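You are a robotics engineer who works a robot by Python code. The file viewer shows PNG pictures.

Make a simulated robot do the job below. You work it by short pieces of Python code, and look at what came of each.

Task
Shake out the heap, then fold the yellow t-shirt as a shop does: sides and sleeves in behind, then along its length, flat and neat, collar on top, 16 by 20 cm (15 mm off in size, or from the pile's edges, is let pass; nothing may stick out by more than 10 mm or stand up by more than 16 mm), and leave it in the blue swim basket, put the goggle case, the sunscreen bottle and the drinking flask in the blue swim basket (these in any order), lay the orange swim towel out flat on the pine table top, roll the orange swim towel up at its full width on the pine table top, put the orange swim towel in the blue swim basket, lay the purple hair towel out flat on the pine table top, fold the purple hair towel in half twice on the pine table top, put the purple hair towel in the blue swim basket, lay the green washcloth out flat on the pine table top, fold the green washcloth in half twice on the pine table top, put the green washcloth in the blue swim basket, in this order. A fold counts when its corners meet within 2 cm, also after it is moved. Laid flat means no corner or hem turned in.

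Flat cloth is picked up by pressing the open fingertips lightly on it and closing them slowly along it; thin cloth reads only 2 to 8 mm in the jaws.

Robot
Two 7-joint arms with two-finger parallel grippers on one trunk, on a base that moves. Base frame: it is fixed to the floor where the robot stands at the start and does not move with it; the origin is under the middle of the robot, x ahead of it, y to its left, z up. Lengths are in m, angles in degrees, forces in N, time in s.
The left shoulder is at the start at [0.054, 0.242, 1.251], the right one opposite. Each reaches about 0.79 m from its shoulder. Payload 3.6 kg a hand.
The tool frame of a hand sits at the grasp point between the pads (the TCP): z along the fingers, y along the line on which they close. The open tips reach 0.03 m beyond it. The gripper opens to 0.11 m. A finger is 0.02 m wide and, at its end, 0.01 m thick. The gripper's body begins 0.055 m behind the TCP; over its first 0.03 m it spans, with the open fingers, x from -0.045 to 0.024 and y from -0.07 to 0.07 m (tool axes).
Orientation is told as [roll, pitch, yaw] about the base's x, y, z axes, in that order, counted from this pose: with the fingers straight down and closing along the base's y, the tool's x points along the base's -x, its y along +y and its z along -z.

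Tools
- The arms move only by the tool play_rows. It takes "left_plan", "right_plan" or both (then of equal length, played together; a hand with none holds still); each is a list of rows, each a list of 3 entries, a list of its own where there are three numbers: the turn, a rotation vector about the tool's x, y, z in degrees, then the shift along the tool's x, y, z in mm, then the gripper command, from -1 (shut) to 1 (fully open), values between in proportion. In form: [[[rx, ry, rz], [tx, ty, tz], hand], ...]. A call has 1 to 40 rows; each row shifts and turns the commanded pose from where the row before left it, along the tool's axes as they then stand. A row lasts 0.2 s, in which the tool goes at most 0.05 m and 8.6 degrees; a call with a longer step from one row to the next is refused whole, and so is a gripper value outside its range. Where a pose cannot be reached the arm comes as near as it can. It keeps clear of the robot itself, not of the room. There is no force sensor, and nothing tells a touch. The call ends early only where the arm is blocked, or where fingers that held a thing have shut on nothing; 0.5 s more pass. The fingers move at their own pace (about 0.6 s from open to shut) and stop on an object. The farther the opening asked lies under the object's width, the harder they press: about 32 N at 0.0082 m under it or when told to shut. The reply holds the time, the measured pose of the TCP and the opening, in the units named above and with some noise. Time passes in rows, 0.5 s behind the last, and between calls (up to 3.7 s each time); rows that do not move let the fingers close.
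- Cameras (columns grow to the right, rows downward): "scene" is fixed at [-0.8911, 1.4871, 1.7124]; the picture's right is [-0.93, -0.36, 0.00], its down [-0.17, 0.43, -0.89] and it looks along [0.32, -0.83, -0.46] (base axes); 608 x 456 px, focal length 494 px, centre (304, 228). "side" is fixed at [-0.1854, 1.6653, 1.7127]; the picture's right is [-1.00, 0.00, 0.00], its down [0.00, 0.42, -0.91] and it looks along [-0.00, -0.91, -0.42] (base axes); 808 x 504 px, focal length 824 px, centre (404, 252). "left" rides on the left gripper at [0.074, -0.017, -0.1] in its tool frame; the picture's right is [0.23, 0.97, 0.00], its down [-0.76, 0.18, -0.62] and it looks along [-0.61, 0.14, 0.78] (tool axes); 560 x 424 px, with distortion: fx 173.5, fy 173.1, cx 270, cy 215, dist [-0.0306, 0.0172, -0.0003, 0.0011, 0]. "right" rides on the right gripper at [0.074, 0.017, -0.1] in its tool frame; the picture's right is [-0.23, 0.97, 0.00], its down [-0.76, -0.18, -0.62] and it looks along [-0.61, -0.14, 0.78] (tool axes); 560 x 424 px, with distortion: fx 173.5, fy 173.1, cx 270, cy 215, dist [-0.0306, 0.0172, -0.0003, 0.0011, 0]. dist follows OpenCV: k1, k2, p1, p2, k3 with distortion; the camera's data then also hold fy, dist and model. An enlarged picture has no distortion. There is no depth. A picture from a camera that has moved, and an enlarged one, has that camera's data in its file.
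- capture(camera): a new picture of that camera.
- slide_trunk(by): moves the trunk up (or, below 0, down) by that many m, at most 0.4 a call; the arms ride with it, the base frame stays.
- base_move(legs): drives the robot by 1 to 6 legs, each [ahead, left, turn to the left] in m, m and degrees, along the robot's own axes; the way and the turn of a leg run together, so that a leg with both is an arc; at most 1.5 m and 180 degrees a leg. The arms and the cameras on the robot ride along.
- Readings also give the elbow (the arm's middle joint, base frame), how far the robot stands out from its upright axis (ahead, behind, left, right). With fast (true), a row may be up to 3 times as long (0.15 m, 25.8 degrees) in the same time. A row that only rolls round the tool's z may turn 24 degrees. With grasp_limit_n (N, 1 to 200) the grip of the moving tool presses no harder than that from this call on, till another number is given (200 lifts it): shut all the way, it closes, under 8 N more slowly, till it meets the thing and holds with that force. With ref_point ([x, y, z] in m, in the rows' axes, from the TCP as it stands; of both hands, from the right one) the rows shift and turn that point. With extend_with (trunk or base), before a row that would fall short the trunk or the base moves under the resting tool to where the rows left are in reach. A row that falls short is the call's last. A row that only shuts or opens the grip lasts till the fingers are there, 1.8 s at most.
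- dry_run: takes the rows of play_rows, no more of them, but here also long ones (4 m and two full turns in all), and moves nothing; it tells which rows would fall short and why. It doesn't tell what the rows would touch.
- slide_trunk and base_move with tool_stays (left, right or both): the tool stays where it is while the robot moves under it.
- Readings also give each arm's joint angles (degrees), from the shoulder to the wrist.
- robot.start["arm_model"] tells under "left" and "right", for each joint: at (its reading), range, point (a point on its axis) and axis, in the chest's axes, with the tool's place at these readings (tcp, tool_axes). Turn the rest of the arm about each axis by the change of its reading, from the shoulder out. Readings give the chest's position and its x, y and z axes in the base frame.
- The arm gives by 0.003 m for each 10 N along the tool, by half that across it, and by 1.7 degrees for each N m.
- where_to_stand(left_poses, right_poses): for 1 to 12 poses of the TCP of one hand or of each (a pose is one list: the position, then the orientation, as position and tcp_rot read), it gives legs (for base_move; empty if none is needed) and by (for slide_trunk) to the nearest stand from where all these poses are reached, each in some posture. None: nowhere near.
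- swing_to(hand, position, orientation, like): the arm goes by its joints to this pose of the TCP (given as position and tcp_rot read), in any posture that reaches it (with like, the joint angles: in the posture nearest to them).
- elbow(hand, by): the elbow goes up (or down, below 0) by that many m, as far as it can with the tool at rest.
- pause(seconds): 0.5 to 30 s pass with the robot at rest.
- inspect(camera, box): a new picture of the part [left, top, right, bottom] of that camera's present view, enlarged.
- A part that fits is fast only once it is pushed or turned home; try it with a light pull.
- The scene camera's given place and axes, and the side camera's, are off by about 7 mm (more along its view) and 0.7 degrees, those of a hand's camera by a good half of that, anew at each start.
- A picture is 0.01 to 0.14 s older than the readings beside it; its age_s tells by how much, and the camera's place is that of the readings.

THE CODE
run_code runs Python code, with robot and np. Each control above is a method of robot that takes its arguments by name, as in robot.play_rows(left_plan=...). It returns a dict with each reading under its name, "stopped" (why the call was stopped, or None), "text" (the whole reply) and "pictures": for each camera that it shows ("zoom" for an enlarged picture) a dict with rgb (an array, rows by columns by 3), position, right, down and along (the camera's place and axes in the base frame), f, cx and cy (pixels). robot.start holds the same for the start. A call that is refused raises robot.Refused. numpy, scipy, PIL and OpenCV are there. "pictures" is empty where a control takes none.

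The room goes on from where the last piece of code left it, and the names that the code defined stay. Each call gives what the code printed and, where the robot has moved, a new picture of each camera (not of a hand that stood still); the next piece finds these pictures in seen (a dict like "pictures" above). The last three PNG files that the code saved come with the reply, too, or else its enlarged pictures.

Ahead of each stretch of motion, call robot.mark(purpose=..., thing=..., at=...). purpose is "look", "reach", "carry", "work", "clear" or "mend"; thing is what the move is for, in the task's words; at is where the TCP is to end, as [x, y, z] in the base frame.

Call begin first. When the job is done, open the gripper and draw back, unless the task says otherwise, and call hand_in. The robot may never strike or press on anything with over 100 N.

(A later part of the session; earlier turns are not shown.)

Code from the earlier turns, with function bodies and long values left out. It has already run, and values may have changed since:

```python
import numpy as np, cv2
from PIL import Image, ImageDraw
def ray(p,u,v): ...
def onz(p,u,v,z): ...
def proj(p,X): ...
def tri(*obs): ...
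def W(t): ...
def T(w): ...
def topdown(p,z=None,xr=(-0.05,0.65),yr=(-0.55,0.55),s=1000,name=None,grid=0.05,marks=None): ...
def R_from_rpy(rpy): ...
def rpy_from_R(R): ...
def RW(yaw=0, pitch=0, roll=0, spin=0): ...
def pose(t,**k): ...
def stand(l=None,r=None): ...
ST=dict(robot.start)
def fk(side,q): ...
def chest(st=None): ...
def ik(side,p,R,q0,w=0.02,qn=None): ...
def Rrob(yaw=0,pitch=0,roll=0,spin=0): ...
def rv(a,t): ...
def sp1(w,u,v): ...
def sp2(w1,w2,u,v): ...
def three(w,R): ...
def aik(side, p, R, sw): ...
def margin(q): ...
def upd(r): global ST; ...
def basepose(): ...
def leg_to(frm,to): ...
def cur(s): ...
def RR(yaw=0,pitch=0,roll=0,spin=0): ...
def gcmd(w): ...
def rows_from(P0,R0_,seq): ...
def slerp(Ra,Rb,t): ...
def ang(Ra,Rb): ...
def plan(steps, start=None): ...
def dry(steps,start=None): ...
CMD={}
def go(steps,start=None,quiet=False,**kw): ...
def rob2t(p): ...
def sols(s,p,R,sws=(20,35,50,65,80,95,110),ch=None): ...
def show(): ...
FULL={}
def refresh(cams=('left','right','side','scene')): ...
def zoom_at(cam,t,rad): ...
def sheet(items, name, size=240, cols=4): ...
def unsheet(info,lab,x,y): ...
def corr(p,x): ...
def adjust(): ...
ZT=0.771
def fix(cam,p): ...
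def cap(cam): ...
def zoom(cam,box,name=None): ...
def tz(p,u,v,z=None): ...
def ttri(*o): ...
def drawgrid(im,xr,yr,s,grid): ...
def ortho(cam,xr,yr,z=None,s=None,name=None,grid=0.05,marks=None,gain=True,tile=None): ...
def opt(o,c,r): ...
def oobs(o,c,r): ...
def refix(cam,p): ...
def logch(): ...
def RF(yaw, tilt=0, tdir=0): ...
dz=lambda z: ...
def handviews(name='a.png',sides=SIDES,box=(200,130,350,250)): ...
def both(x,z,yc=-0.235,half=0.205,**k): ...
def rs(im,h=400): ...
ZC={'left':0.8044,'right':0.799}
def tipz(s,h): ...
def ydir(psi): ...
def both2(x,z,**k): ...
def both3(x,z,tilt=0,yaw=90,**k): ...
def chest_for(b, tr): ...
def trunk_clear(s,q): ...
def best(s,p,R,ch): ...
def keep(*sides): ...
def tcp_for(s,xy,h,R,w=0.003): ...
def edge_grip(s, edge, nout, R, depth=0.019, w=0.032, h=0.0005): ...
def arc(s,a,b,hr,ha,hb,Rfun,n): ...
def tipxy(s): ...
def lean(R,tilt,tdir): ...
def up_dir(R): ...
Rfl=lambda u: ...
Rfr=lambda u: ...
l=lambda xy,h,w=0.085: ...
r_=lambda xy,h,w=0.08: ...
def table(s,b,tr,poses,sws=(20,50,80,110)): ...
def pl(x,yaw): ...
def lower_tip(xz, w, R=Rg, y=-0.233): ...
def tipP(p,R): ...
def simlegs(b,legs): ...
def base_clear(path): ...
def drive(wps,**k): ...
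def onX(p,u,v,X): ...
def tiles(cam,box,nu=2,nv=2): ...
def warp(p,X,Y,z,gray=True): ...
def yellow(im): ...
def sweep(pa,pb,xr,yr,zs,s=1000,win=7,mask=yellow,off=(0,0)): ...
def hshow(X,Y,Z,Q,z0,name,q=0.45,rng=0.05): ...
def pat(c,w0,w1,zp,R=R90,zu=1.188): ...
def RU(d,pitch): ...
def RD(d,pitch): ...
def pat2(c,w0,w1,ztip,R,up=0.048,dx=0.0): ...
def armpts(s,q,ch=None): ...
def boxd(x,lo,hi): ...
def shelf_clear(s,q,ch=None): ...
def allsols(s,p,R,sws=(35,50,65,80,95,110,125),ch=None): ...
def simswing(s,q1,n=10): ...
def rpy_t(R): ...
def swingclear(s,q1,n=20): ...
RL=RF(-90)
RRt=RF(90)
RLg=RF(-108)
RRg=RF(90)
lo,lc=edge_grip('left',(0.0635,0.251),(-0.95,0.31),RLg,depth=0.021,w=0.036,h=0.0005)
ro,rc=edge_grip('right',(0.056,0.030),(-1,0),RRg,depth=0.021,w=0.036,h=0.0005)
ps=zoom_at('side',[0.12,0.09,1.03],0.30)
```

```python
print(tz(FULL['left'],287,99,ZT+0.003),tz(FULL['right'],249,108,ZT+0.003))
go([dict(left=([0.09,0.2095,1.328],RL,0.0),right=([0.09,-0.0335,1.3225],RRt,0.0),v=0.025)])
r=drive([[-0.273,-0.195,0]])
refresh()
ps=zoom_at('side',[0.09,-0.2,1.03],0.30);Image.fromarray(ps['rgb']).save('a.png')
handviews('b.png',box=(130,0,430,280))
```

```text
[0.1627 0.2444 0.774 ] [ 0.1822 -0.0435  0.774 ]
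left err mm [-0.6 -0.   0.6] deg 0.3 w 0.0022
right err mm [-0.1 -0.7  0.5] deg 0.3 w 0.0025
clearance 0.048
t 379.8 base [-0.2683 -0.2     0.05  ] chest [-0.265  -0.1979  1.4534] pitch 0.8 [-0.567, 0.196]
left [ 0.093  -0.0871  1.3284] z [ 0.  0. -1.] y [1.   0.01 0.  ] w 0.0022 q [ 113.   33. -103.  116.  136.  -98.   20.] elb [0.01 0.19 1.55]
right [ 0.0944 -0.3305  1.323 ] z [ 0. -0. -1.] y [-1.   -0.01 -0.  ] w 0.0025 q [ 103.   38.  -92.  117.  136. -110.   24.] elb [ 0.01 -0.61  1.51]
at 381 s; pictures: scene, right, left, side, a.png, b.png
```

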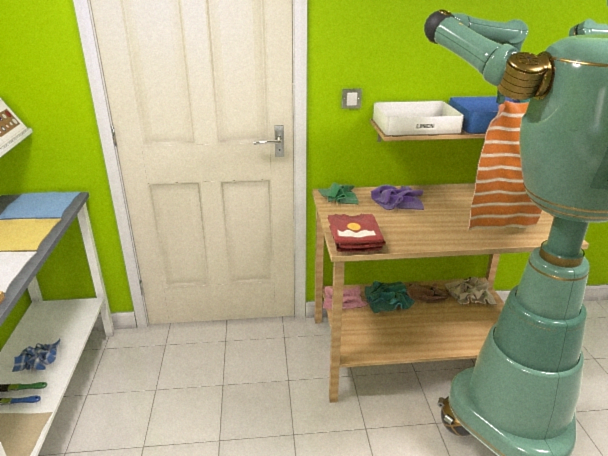

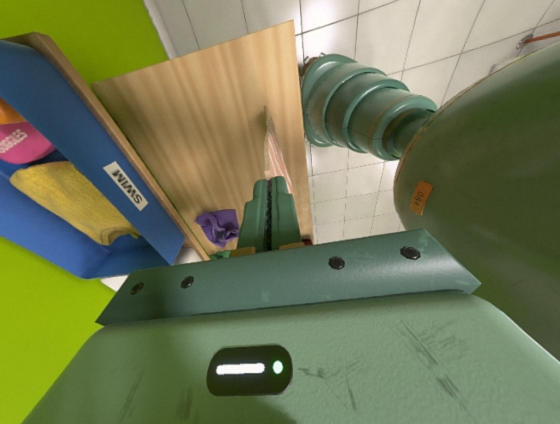

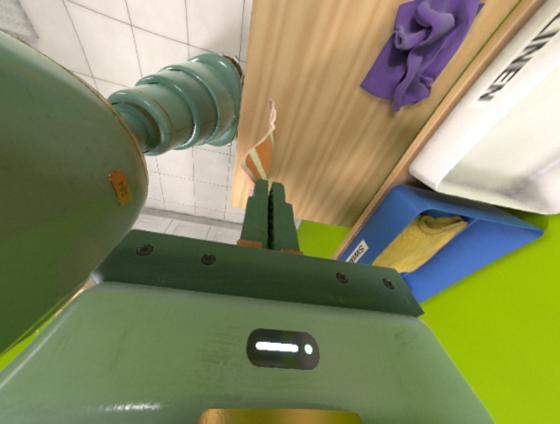

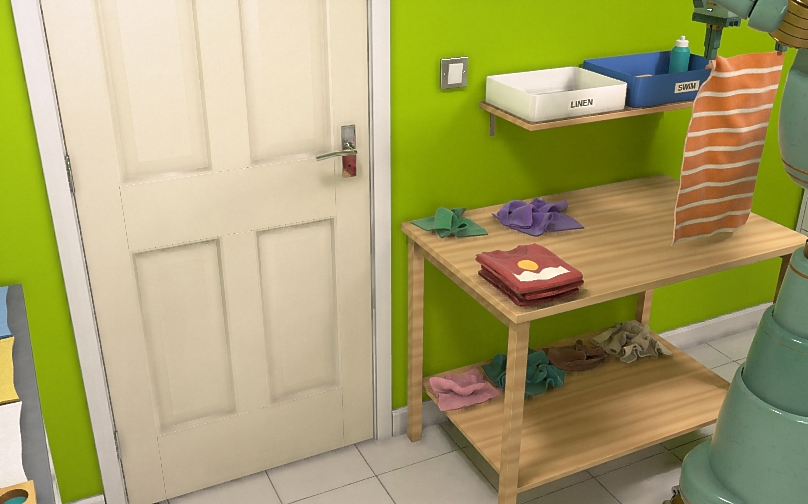

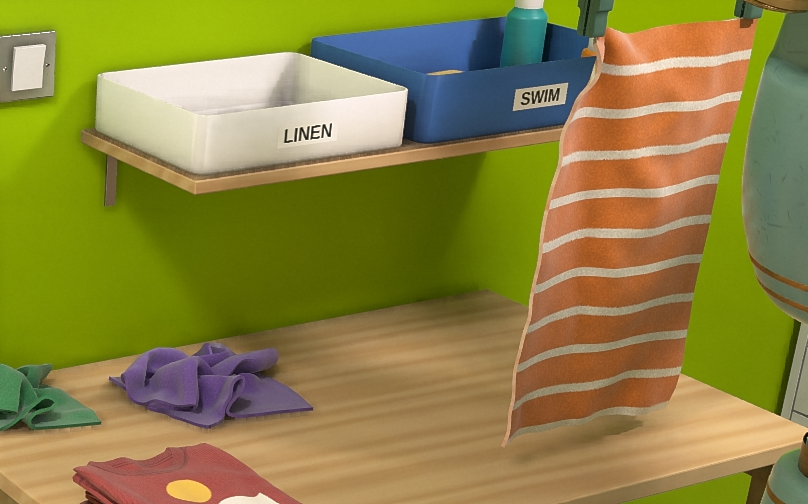

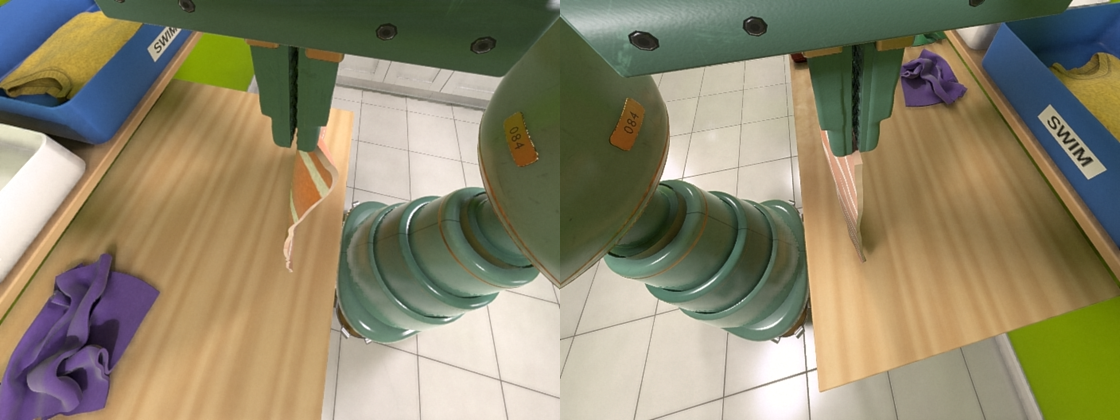

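```python
def two(x,z,pitch,yc=-0.209,half=0.1215,g=0.0,**k):
    # x, z of the fingertips (true height); cameras outward, closing along X
    Rl=RF(-90,pitch,0);Rr=RF(90,pitch,0)
    return dict(left=(np.array([x,yc+half,z+ZC['left']-0.801])-Rl[:,2]*0.03,Rl,g),right=(np.array([x,yc-half,z+ZC['right']-0.801])-Rr[:,2]*0.03,Rr,g),**k)
robot.mark(purpose='work',thing='orange swim towel',at=W([0.50,-0.33,0.815]).tolist())
s13=[two(-0.035,1.297,-10,v=0.025),two(-0.04,1.29,-10,n=2),two(-0.035,1.225,-8,v=0.025),two(0.06,1.185,8,v=0.03),two(0.19,1.08,28,v=0.03),two(0.29,0.975,40,v=0.03)]
rr=dry(s13)
if 'every row' in rr['text']:
    go(s13);show();refresh()
    ps=zoom_at('side',[0.12,-0.2,0.85],0.25);Image.fromarray(ps['rgb']).save('a.png')
```

```text
dry(25 rows): every row is in reach
STOPPED: stopped in row 23 (right hand): the held thing left the tool; the commanded pose is now the measured one
clock: 385.8
left_position: [-0.8671, -0.4797, 1.0568]
left_tcp_rot: [33.9, -0.1, -153.6]
left_gripper_width: 0.0022
left_joint angles: [74.8, 24.1, -115.0, 93.2, 51.2, -69.4, 27.0]
left_elbow: [-0.74, -0.2093, 1.3651]
right_position: [-1.086, -0.5875, 1.0513]
right_tcp_rot: [-33.9, 0.3, 26.4]
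right_gripper_width: 0.0
right_joint angles: [64.3, 30.0, -101.1, 93.9, 47.5, -73.0, 16.9]
right_elbow: [-1.3969, -0.4989, 1.3261]
left joints allow a turn about the tool's z of: [220.0, -210.0]
right joints allow a turn about the tool's z of: [220.0, -220.0]
trunk travel left (down, up): [-0.57, 0.193]
robot x, y, heading: [-1.1862, -0.09, -63.7]
stands out: [0.52, 0.32, 0.42, 0.44]
chest position: [-1.1826, -0.0905, 1.457]
chest axes: [[0.4407, -0.8976, -0.0111], [0.8977, 0.4407, 0.0], [0.0049, -0.01, 0.9999]]
stopped in row 23 (right hand): the held thing left the tool; the commanded pose is now the measured one
left err mm [-48.4   1.3  55.4] deg 6.1 w 0.0022
right err mm [-48.5   0.3  55.3] deg 6.1 w 0.0
t 385.8 base [-0.2683 -0.2     0.05  ] chest [-0.2663 -0.197   1.457 ] pitch 0.8 [-0.57, 0.193]
left [ 0.2223 -0.0862  1.0568] z [ 0.56  0.   -0.83] y [0.83 0.   0.56] w 0.0022 q [  75.   24. -115.   93.   51.  -69.   27.] elb [0.04 0.15 1.37]
right [ 0.2222 -0.3302  1.0513] z [ 0.56 -0.   -0.83] y [-0.83 -0.01 -0.56] w 0.0 q [  64.   30. -101.   94.   48.  -73.   17.] elb [ 0.01 -0.57  1.33]
at 386 s; pictures: scene, right, left, side, a.png
```

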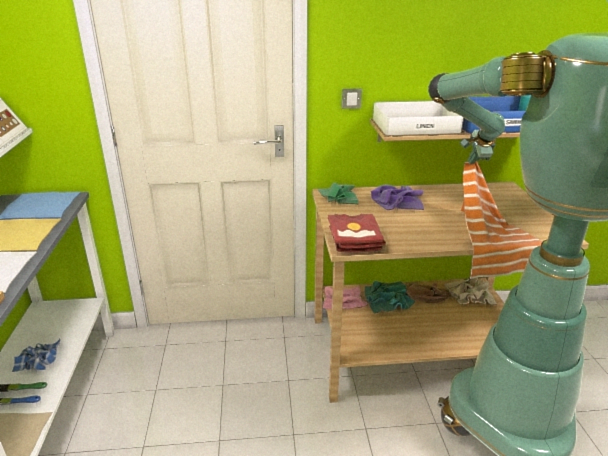

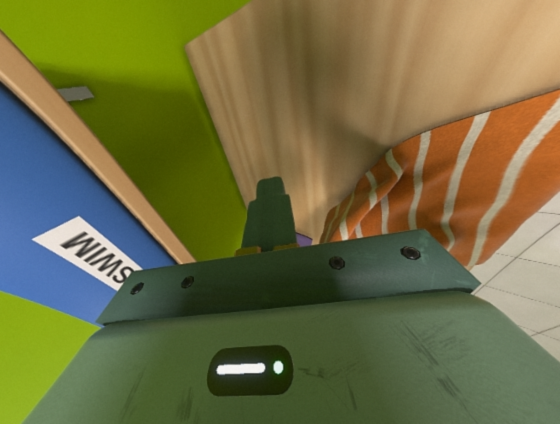

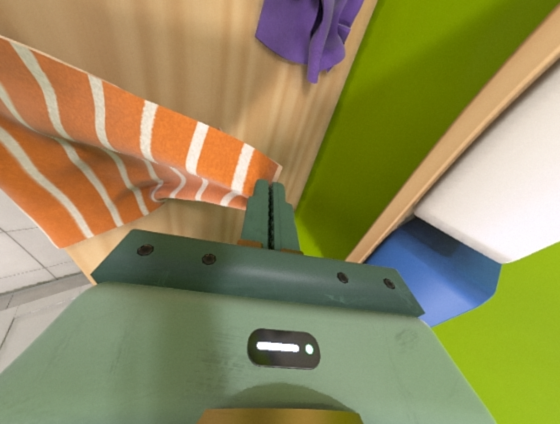

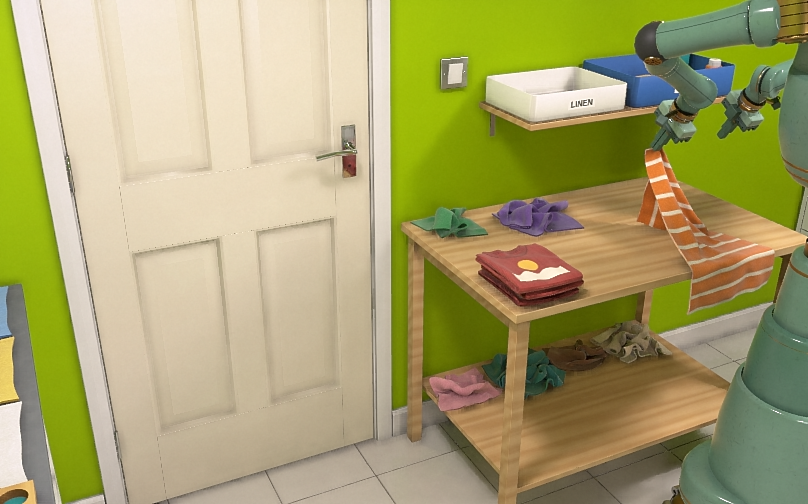

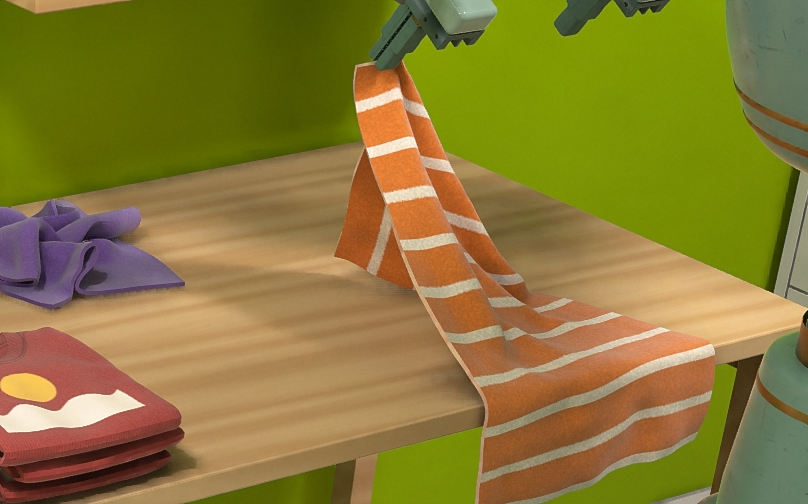

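```python
CMD['left']=cur('left');CMD['right']=cur('right')
ps=zoom_at('side',[0.22,-0.15,0.89],0.16);Image.fromarray(ps['rgb']).save('a.png')
pc=zoom_at('scene',[0.22,-0.15,0.89],0.16);Image.fromarray(pc['rgb']).save('b.png')
pl_=zoom('left',[100,110,320,275]);pr_=zoom('right',[290,110,490,270])
Image.fromarray(np.hstack([pl_['rgb'],pr_['rgb']])).save('c.png');print(pl_['rgb'].shape,pr_['rgb'].shape)
```

```text
(420, 560, 3) (420, 560, 3)
at 389 s; pictures: a.png, b.png, c.png
```

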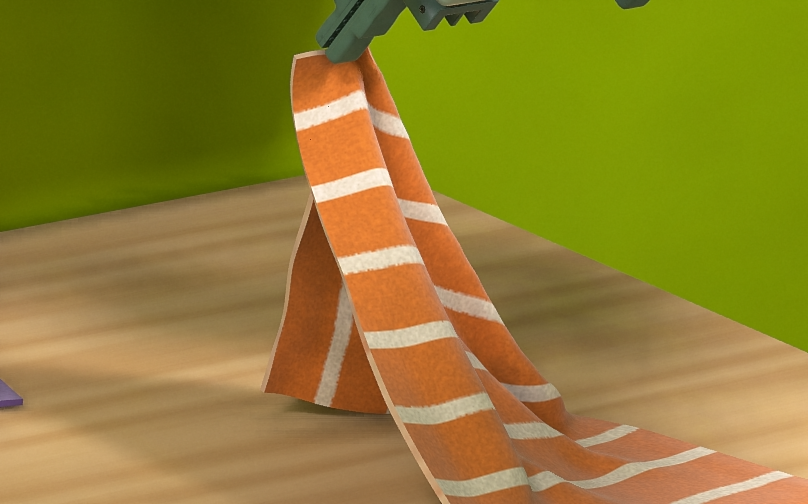

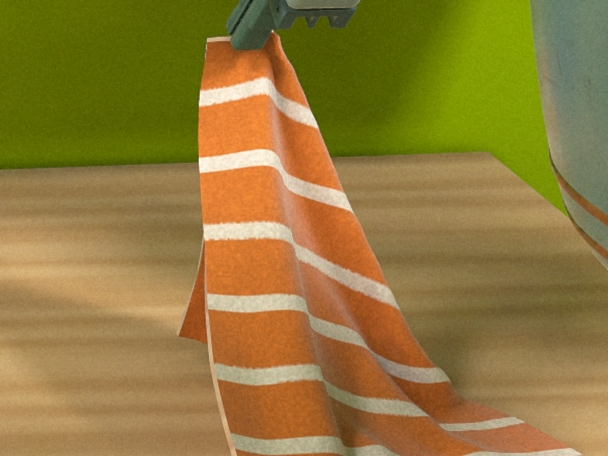

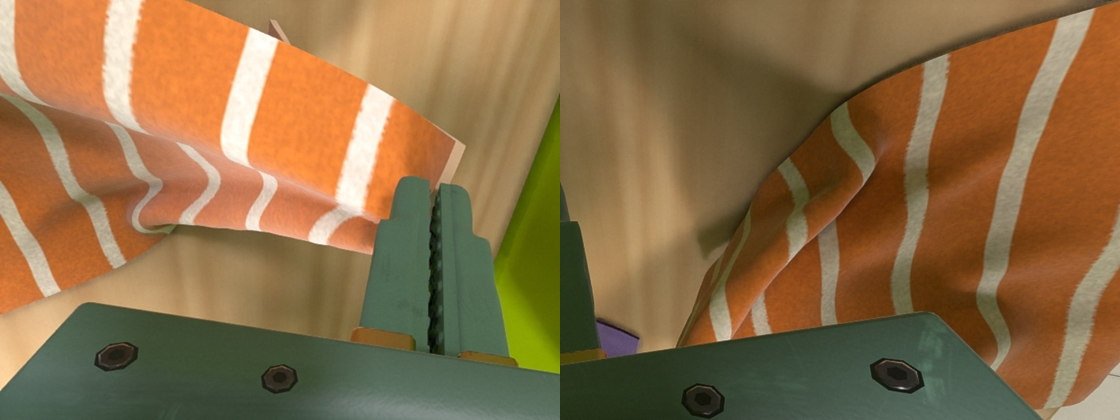

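```python
print('corner',ttri((ps,264,390),(pc,179,335),(pl_,273,21)))
print('hem',ttri((ps,288,290),(pc,203,250)))
print('held corner',ttri((ps,294,55),(pc,207,38),(pl_,463,143)))
print('stripe1 at side edge', [onX(ps,322,404,X).round(3) for X in (0.2,0.23,0.26)], tz(ps,322,404,0.776), tz(ps,385,413,0.774))
print('right edge stripes', tz(pr_,280,103,0.78),tz(pr_,377,55,0.775),tz(pr_,515,12,0.775))
```

```text
corner (array([ 0.263 , -0.0884,  0.7897]), [0.0005, 0.0007, 0.0006])
hem (array([ 0.2582, -0.0927,  0.8602]), [0.0008, 0.0008])
held corner (array([ 0.2489, -0.0646,  1.0243]), [0.0015, 0.0009, 0.001])
stripe1 at side edge [array([ 0.2  , -0.079,  0.807]), array([ 0.23 , -0.108,  0.79 ]), array([ 0.26 , -0.137,  0.773])] [ 0.2539 -0.131   0.776 ] [ 0.228  -0.1615  0.774 ]
right edge stripes [ 0.1787 -0.264   0.78  ] [ 0.1372 -0.2892  0.775 ] [ 0.0899 -0.306   0.775 ]
at 389 s; pictures: none, as the robot has not moved
```

```python
robot.mark(purpose='mend',thing='orange swim towel',at=W([0.18,0.06,0.89]).tolist())
s14=[dict(left=([0.19,-0.02,1.0],RF(-85,28,0),0.0),right=([0.22,-0.32,1.02],RF(90,20,0),0.06),v=0.025),dict(left=([0.17,0.045,0.915],RF(-75,18,10),0.0),right=([0.22,-0.29,0.98],RF(90,8,0),0.06),v=0.025)]
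rr=dry(s14)
if 'every row' in rr['text']:
    go(s14);show();refresh()
    ps=zoom_at('side',[0.15,-0.12,0.80],0.2);Image.fromarray(ps['rgb']).save('a.png')
    dr=ortho('right',(-0.02,0.40),(-0.40,0.10),name='b.png',grid=0.02,tile=1)
```

```text
dry(9 rows): every row is in reach
left err mm [-0.2  0.8 -0.1] deg 0.2 w 0.0022
right err mm [0.6 0.7 0.1] deg 0.2 w 0.0594
t 391.6 base [-0.2683 -0.2     0.05  ] chest [-0.2655 -0.1964  1.4573] pitch 0.8 [-0.57, 0.193]
left [0.1698 0.0458 0.9149] z [ 0.3   0.06 -0.95] y [0.92 0.25 0.31] w 0.0022 q [  62.   32. -120.   76.   55.  -47.   18.] elb [-0.01  0.19  1.31]
right [ 0.2206 -0.2893  0.9801] z [ 0.14  0.   -0.99] y [-0.99 -0.   -0.14] w 0.0594 q [ 62.  13. -98.  61.  83. -70. -13.] elb [ 0.02 -0.48  1.3 ]
b.png right scale 1900 cam at [ 0.193 -0.36   1.075]
at 392 s; pictures: scene, right, left, side, a.png, b.png
```

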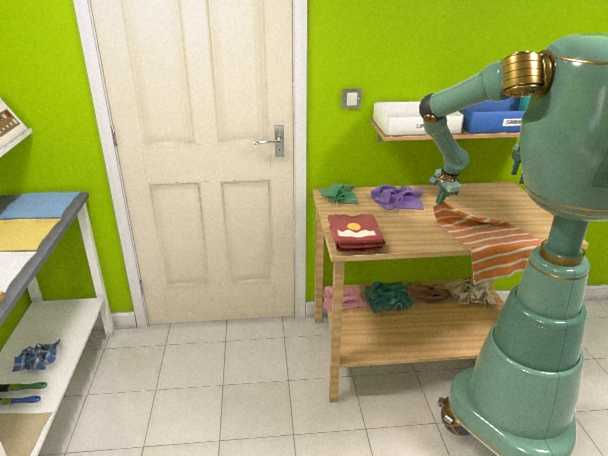

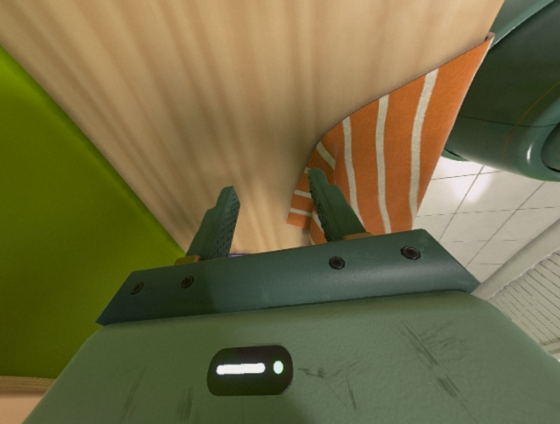

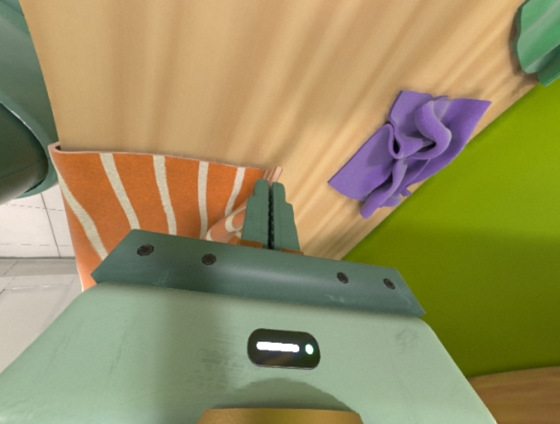

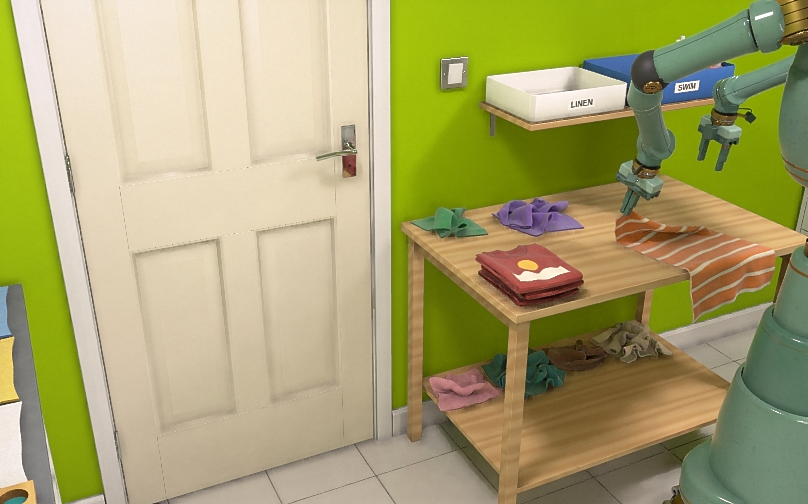

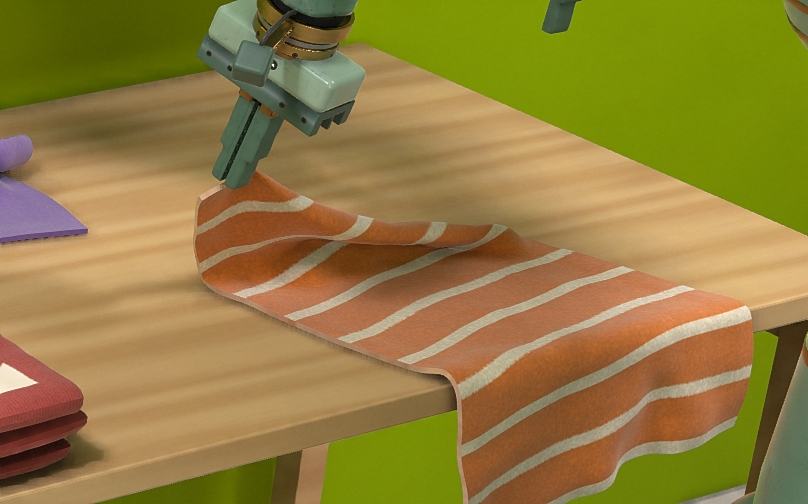

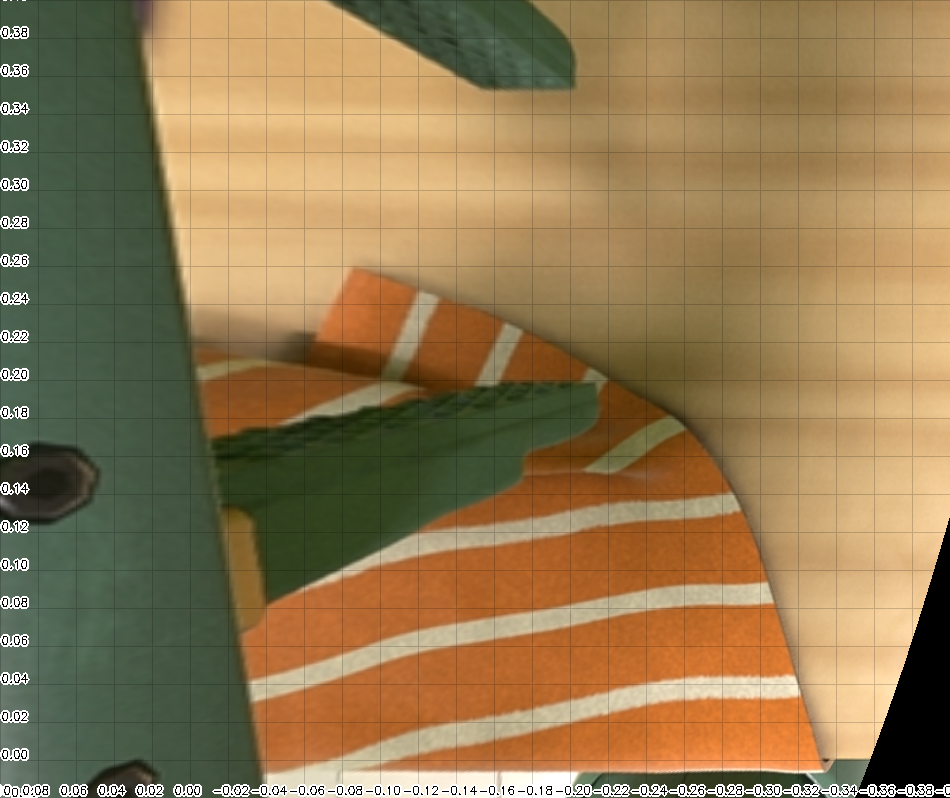

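```python
Rg2=RF(154)
ro,rc=edge_grip('right',(0.2425,-0.077),(0.44,0.9),Rg2,depth=0.041,w=0.05,h=0.0008)
robot.mark(purpose='mend',thing='orange swim towel',at=W(rc).tolist())
s15=[dict(right=(ro+[0.01,-0.02,0.09],Rg2,0.05),v=0.035),dict(right=(ro+dz(0.03),Rg2,0.05),v=0.03)]
rr=dry(s15+[dict(right=(ro,Rg2,0.05)),dict(right=(rc,Rg2,0.05))])
if 'every row' in rr['text']:
    go(s15);show();refresh()
    dr=ortho('right',(0.16,0.32),(-0.2,-0.02),name='b.png',grid=0.02,marks=[(0.2425,-0.077),(0.2425-0.44*0.041,-0.077-0.9*0.041)])
```

```text
dry(14 rows): right hand would fall short: row 4, 5, 6, 7, 8, 9, 10, 11, 12, 13 (row 4: the arm is stretched; short by 0.009 m and 3.0 degrees; the last pose is in reach with the trunk moved by -0.3 m; with extend_with the robot looks for a place from which the rows are in reach)
at 392 s; pictures: scene, side
```

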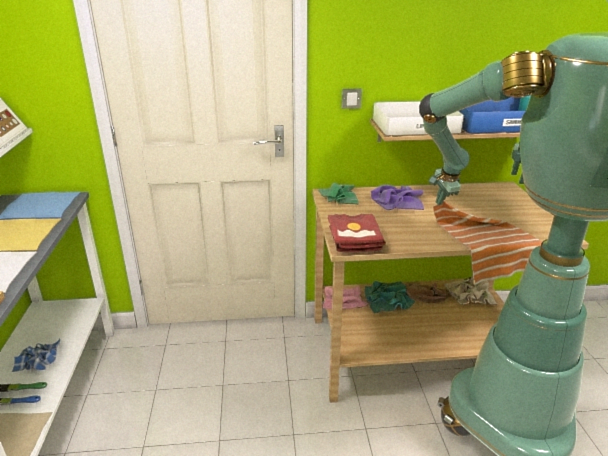

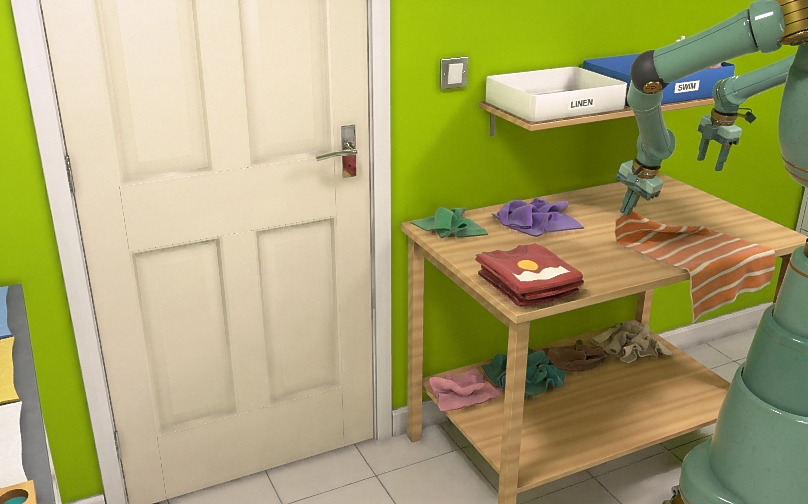

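```python
upd(robot.slide_trunk(by=-0.32,tool_stays='both'));show()
rr=dry(s15+[dict(right=(ro,Rg2,0.05)),dict(right=(rc,Rg2,0.05))])
if 'every row' in rr['text']:
    go(s15);show();refresh()
    dr=ortho('right',(0.16,0.32),(-0.2,-0.02),name='b.png',grid=0.02,marks=[(0.2425,-0.077),(0.2425-0.44*0.041,-0.077-0.9*0.041)])
```

```text
t 397.3 base [-0.2683 -0.2     0.05  ] chest [-0.1999 -0.197   1.1395] pitch 11.2 [-0.25, 0.513]
left [0.1701 0.0449 0.9154] z [ 0.3   0.06 -0.95] y [0.92 0.25 0.31] w 0.0022 q [ 113.   58. -113.  133.   95.  -90.   30.] elb [0.01 0.3  1.17]
right [ 0.2204 -0.29    0.9807] z [ 0.14  0.01 -0.99] y [-0.99  0.   -0.14] w 0.0594 q [ 108.   29.  -93.  107.  122. -105.   21.] elb [ 0.1  -0.57  1.17]
dry(14 rows): every row is in reach
right err mm [-0.7  0.1 -2.2] deg 0.3 w 0.0504
t 400.2 base [-0.2683 -0.2     0.05  ] chest [-0.2    -0.1968  1.1396] pitch 11.2 [-0.25, 0.513]
left [0.1701 0.045  0.9148] z [ 0.3   0.06 -0.95] y [0.92 0.25 0.31] w 0.0022 q [ 113.   58. -113.  133.   94.  -90.   30.] elb [0.01 0.29 1.16]
right [ 0.2347 -0.0913  0.8276] z [-0. -0. -1.] y [-0.44 -0.9   0.01] w 0.0504 q [  84.  -12.  -87.   57.  105. -104.  -52.] elb [ 0.1  -0.35  1.05]
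b.png right scale 5000 cam at [ 0.293 -0.135  0.925]
at 400 s; pictures: scene, right, side, b.png
```

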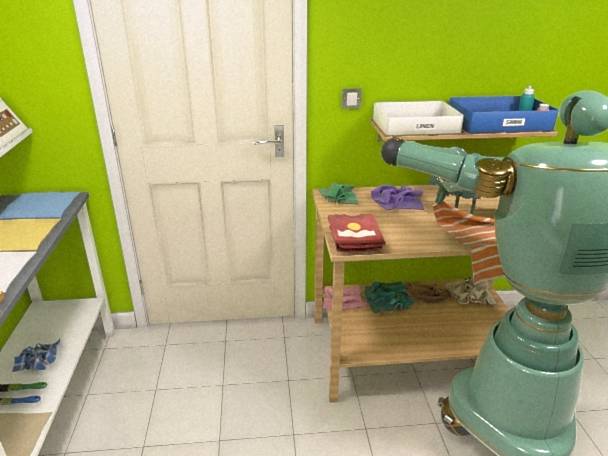

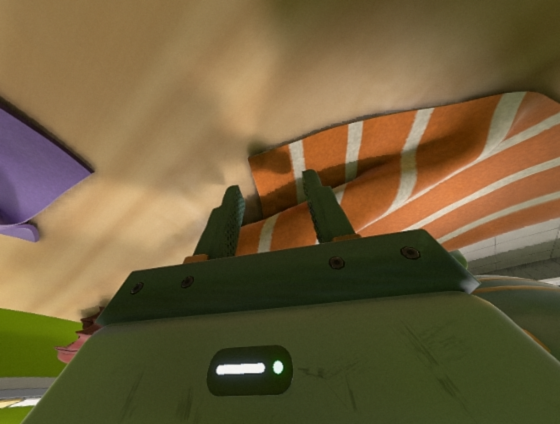

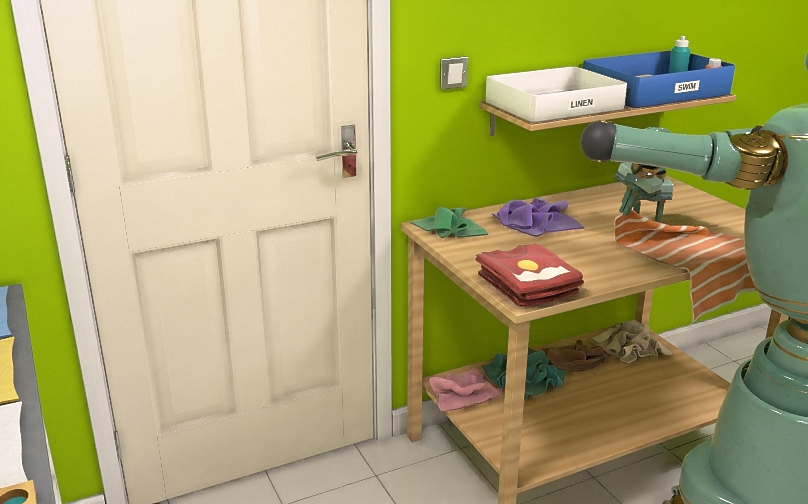

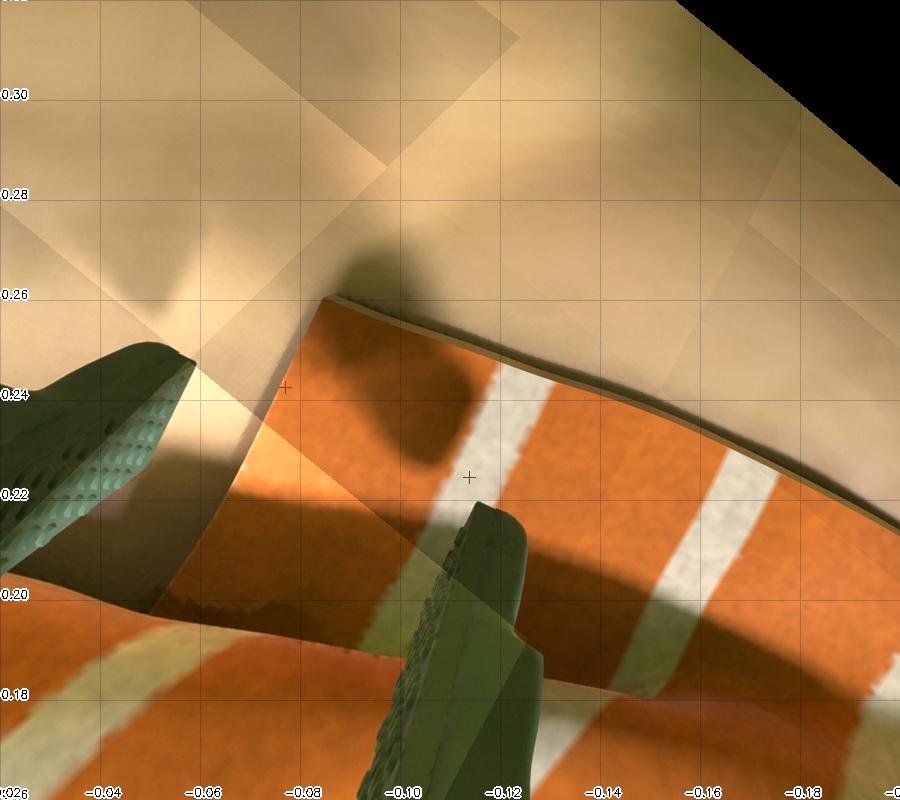

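```python
go([dict(right=(ro,Rg2,0.05),v=0.012)])
go([dict(right=(rc,Rg2,0.0),n=8,slow=True),dict(right=(rc+dz(0.002),Rg2,0.0),n=2)],start=keep('right'))
refresh(('right',));Image.fromarray(zoom('right',[200,120,350,240])['rgb'][::-1,::-1]).save('a.png')
```

```text
right err mm [ 0.6 -0.6  2.2] deg 0.3 w 0.0504
right err mm [0.1 0.1 1. ] deg 0.3 w 0.0065
at 404 s; pictures: scene, right, side, a.png
```

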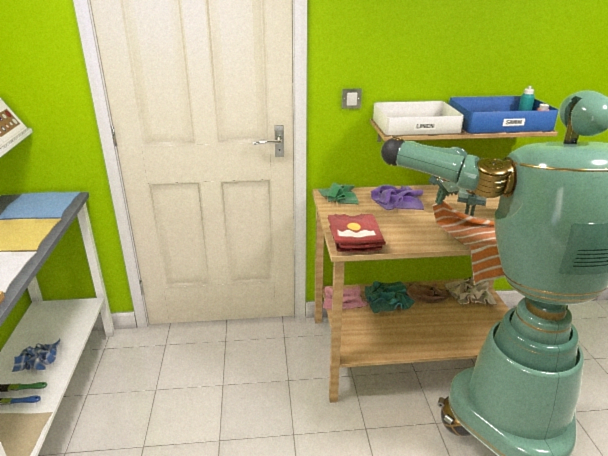

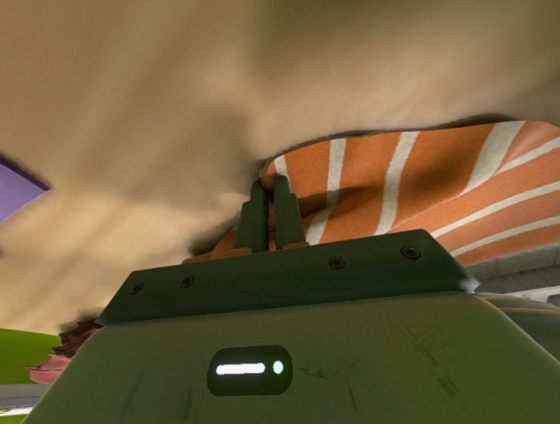

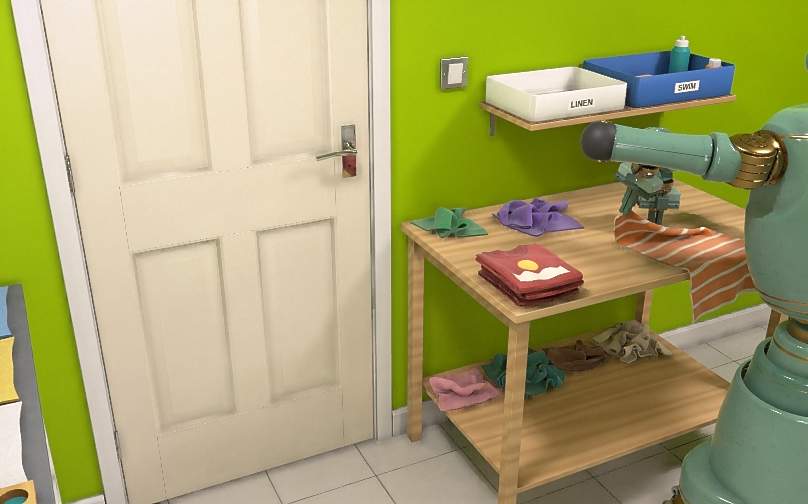

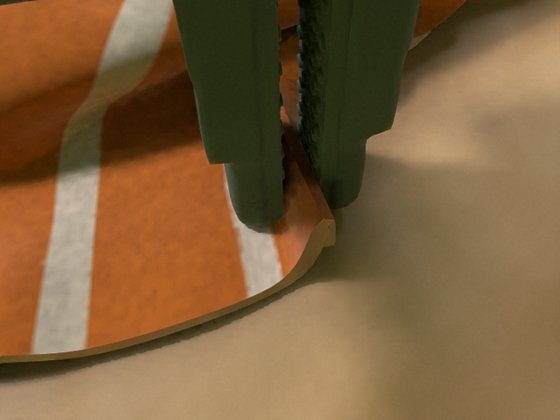

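```python
robot.mark(purpose='work',thing='orange swim towel',at=W([0.47,-0.33,0.81]).tolist())
def tp(s,x,y,z,R,g=0.0): return (np.array([x,y,z+ZC[s]-0.801])-R[:,2]*0.03,R,g)
s16=[dict(left=tp('left',0.19,0.035,0.89,RF(-78,18,8)),right=tp('right',0.245,-0.13,0.815,RF(145,4,0)),v=0.02),
     dict(left=tp('left',0.24,-0.02,0.89,RF(-85,20,4)),right=tp('right',0.275,-0.225,0.86,RF(115,12,0)),v=0.025),
     dict(left=tp('left',0.32,-0.088,0.87,RF(-90,25,0)),right=tp('right',0.295,-0.33,0.865,RF(90,22,0)),v=0.025),
     dict(left=tp('left',0.42,-0.088,0.83,RF(-90,36,0)),right=tp('right',0.392,-0.332,0.828,RF(90,32,0)),v=0.022)]
s17=[dict(left=tp('left',0.50,-0.088,0.80,RF(-90,42,0)),right=tp('right',0.472,-0.332,0.798,RF(90,36,0)),v=0.02)]
rr=dry(s16+s17)
if 'every row' in rr['text']:
    go(s16);show();refresh()
    ps=zoom_at('side',[0.2,-0.2,0.78],0.22);Image.fromarray(ps['rgb']).save('a.png')
```

```text
dry(23 rows): every row is in reach
left err mm [0.4 1.2 0.7] deg 0.3 w 0.0022
right err mm [ 0.7 -0.3 -1.5] deg 0.3 w 0.0058
t 408.3 base [-0.2683 -0.2     0.05  ] chest [-0.1992 -0.1971  1.1366] pitch 11.3 [-0.25, 0.513]
left [ 0.4028 -0.0868  0.8584] z [ 0.59  0.   -0.81] y [0.81 0.   0.59] w 0.0022 q [  96.   21. -105.   78.   71.  -67.    3.] elb [0.12 0.13 1.1 ]
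right [ 0.3768 -0.3323  0.8499] z [ 0.53 -0.   -0.85] y [-0.85  0.   -0.53] w 0.0058 q [ 84.  27. -86.  84.  70. -81.  -3.] elb [ 0.1  -0.56  1.05]
at 409 s; pictures: scene, right, left, side, a.png
```

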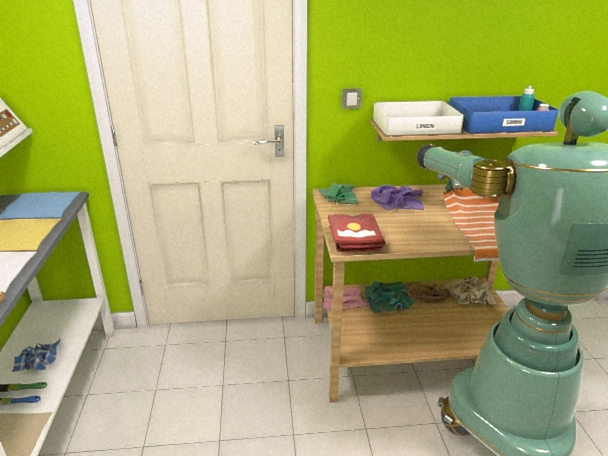

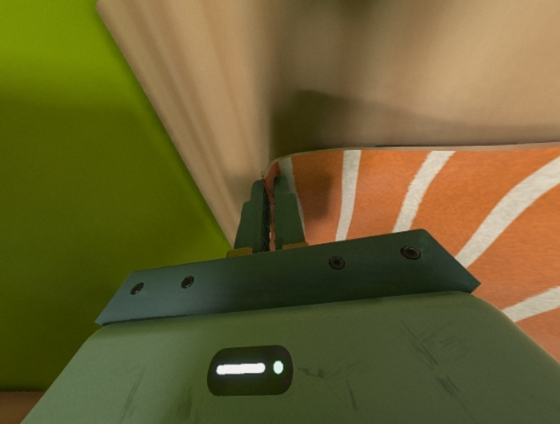

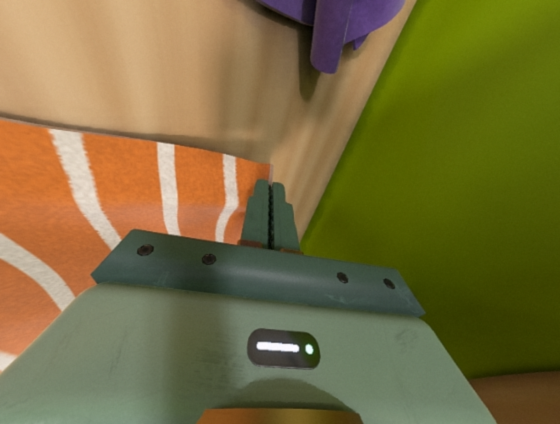

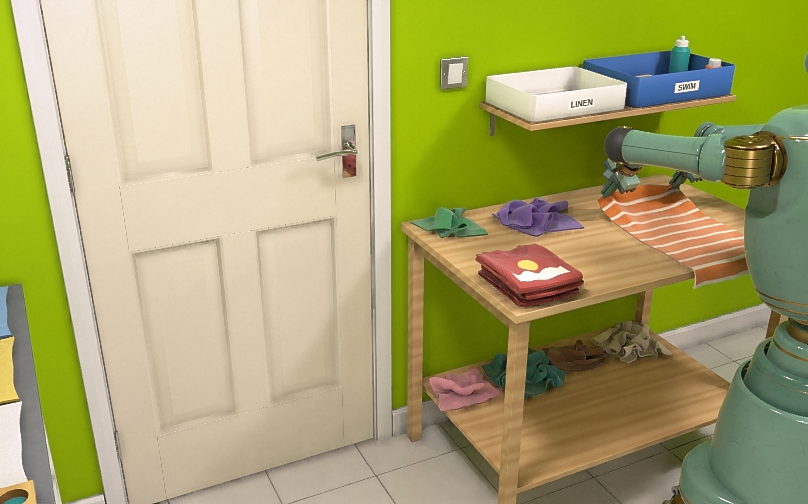

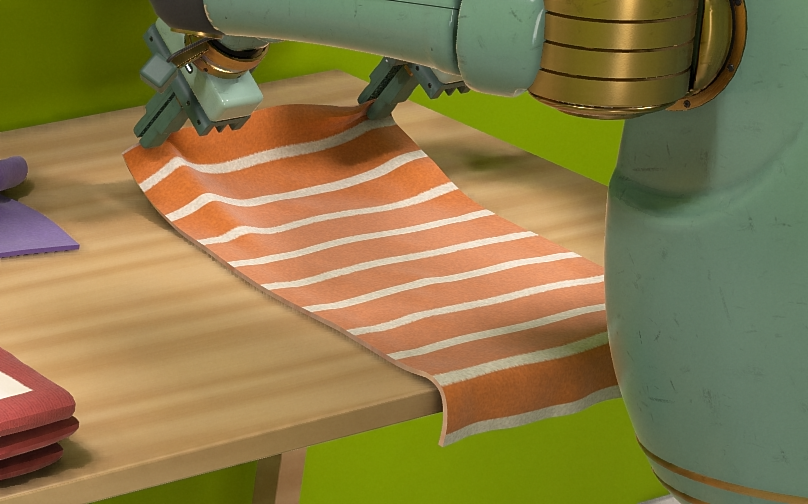

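```python
s17=[dict(left=tp('left',0.48,-0.085,0.805,RF(-90,40,0)),right=tp('right',0.452,-0.335,0.803,RF(90,35,0)),v=0.02),
     dict(left=tp('left',0.515,-0.084,0.788,RF(-90,42,0)),right=tp('right',0.485,-0.336,0.786,RF(90,36,0)),v=0.015)]
rr=dry(s17)
if 'every row' in rr['text']:
    go(s17);show();refresh()
    ds=ortho('side',(-0.04,0.58),(-0.42,0.0),name='a.png',grid=0.02)
    handviews('b.png')
```

```text
dry(7 rows): every row is in reach
left err mm [-1.1 -0.7 -0.1] deg 0.4 w 0.0022
right err mm [-0.1  1.1  0.4] deg 0.4 w 0.0058
t 411.4 base [-0.2683 -0.2     0.05  ] chest [-0.1992 -0.1972  1.1366] pitch 11.3 [-0.25, 0.513]
left [ 0.4939 -0.0847  0.8136] z [ 0.67 -0.   -0.74] y [ 0.74 -0.    0.67] w 0.0022 q [  87.    5. -102.   36.   68.  -45.  -24.] elb [0.12 0.04 1.05]
right [ 0.4673 -0.3349  0.8087] z [ 0.59  0.   -0.81] y [-0.81 -0.   -0.59] w 0.0058 q [ 81.  13. -84.  48.  64. -60. -26.] elb [ 0.11 -0.48  1.03]
a.png side scale 1200 cam at [-1.401  1.478  1.715]
at 412 s; pictures: scene, right, left, side, a.png, b.png
```

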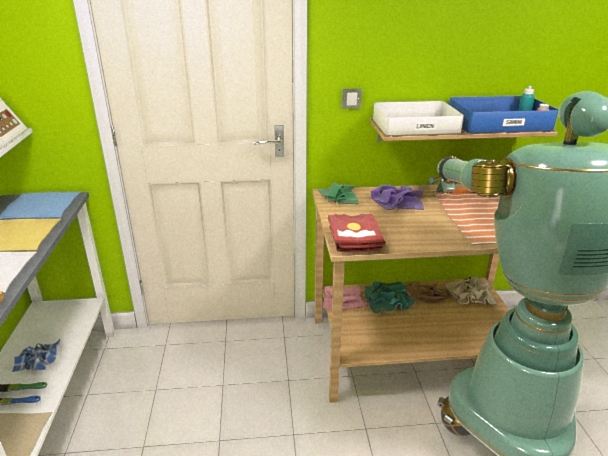

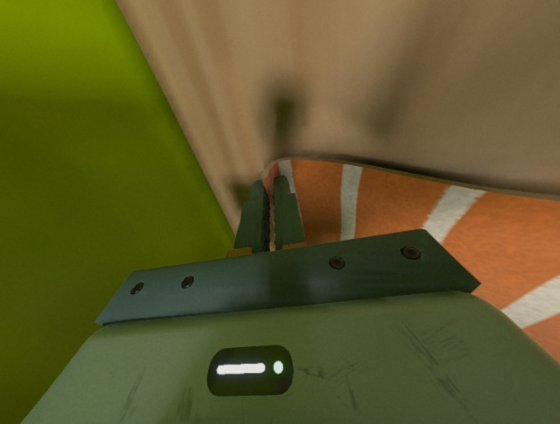

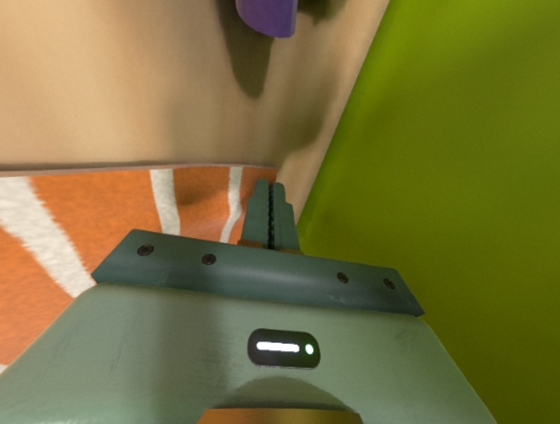

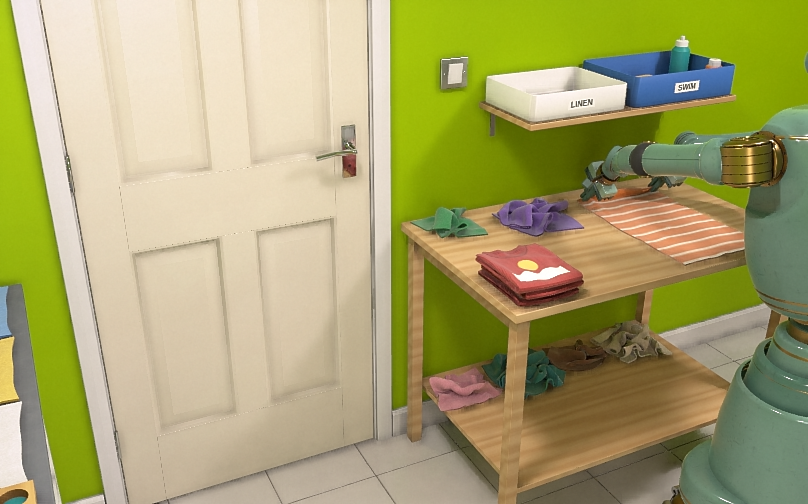

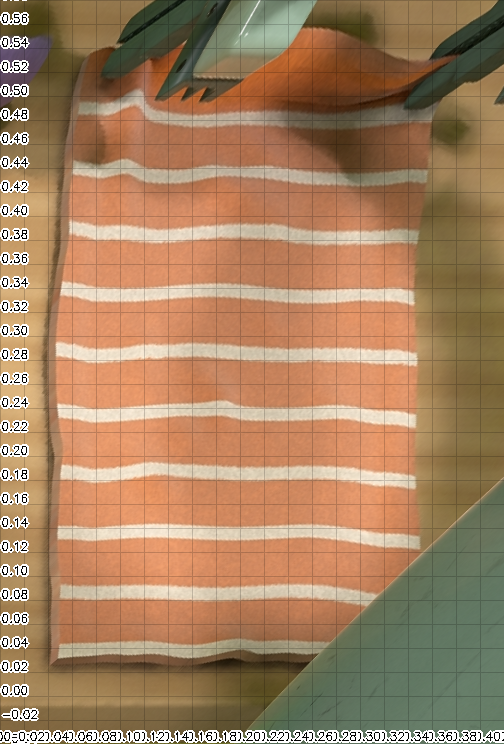

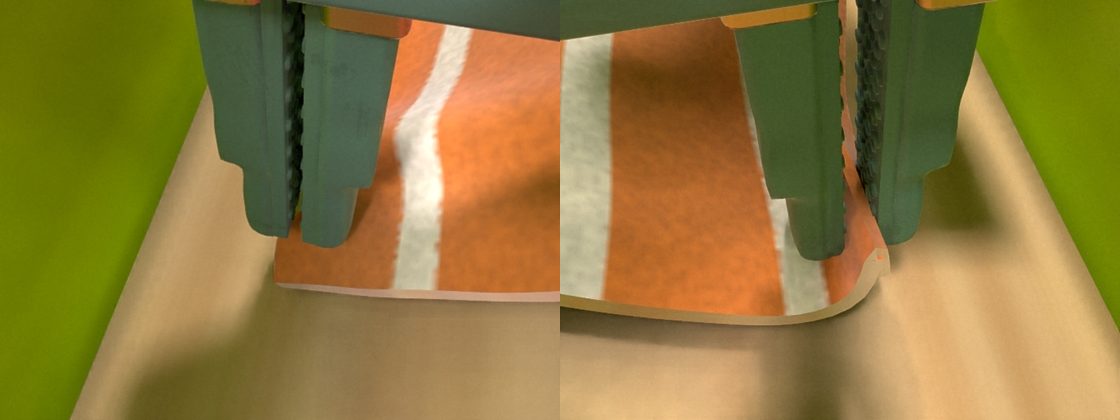

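```python
robot.mark(purpose='clear',thing='orange swim towel',at=W([0.30,-0.30,0.93]).tolist())
(pl0,Rl0),(pr0,Rr0)=CMD['left'],CMD['right']
ul=up_dir(Rl0);ur=up_dir(Rr0)
s18=[dict(left=(pl0+ul*0.016,Rl0,0.034),right=(pr0+ur*0.02+[0.003,0,0],Rr0,0.046),n=4,slow=True),
     dict(left=(pl0+ul*0.016+[-0.005,0,0.035],Rl0,0.04),right=(pr0+ur*0.02+[0.0,0,0.035],Rr0,0.046),n=2),
     dict(left=([0.32,-0.09,0.925],RF(-90,20,0),0.05),right=([0.32,-0.29,0.925],RF(90,20,0),0.05),v=0.04)]
go(s18,start=keep());show();refresh()
ds=ortho('side',(-0.04,0.58),(-0.42,0.0),name='a.png',grid=0.02)
Image.fromarray(np.hstack([FULL['left']['rgb'][::-1,::-1],FULL['right']['rgb'][::-1,::-1]])).save('b.png')
ps=zoom_at('side',[0.3,-0.19,0.78],0.17);Image.fromarray(ps['rgb']).save('c.png')
```

```text
left err mm [-0.8 -0.3  0.2] deg 0.3 w 0.05
right err mm [-0.3 -0.2  0.8] deg 0.3 w 0.0497
t 414.7 base [-0.2683 -0.2     0.05  ] chest [-0.1995 -0.1971  1.1368] pitch 11.3 [-0.25, 0.513]
left [ 0.3192 -0.0903  0.9252] z [ 0.34 -0.   -0.94] y [ 0.94 -0.    0.34] w 0.05 q [ 108.   26. -104.   93.  100.  -85.    5.] elb [0.11 0.16 1.16]
right [ 0.3197 -0.2902  0.9258] z [ 0.34  0.   -0.94] y [-0.94 -0.   -0.34] w 0.0497 q [  95.   25.  -86.   92.   97. -100.    8.] elb [ 0.11 -0.54  1.1 ]
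a.png side scale 1200 cam at [-1.401  1.478  1.715]
at 415 s; pictures: scene, right, left, side, a.png, b.png, c.png
```

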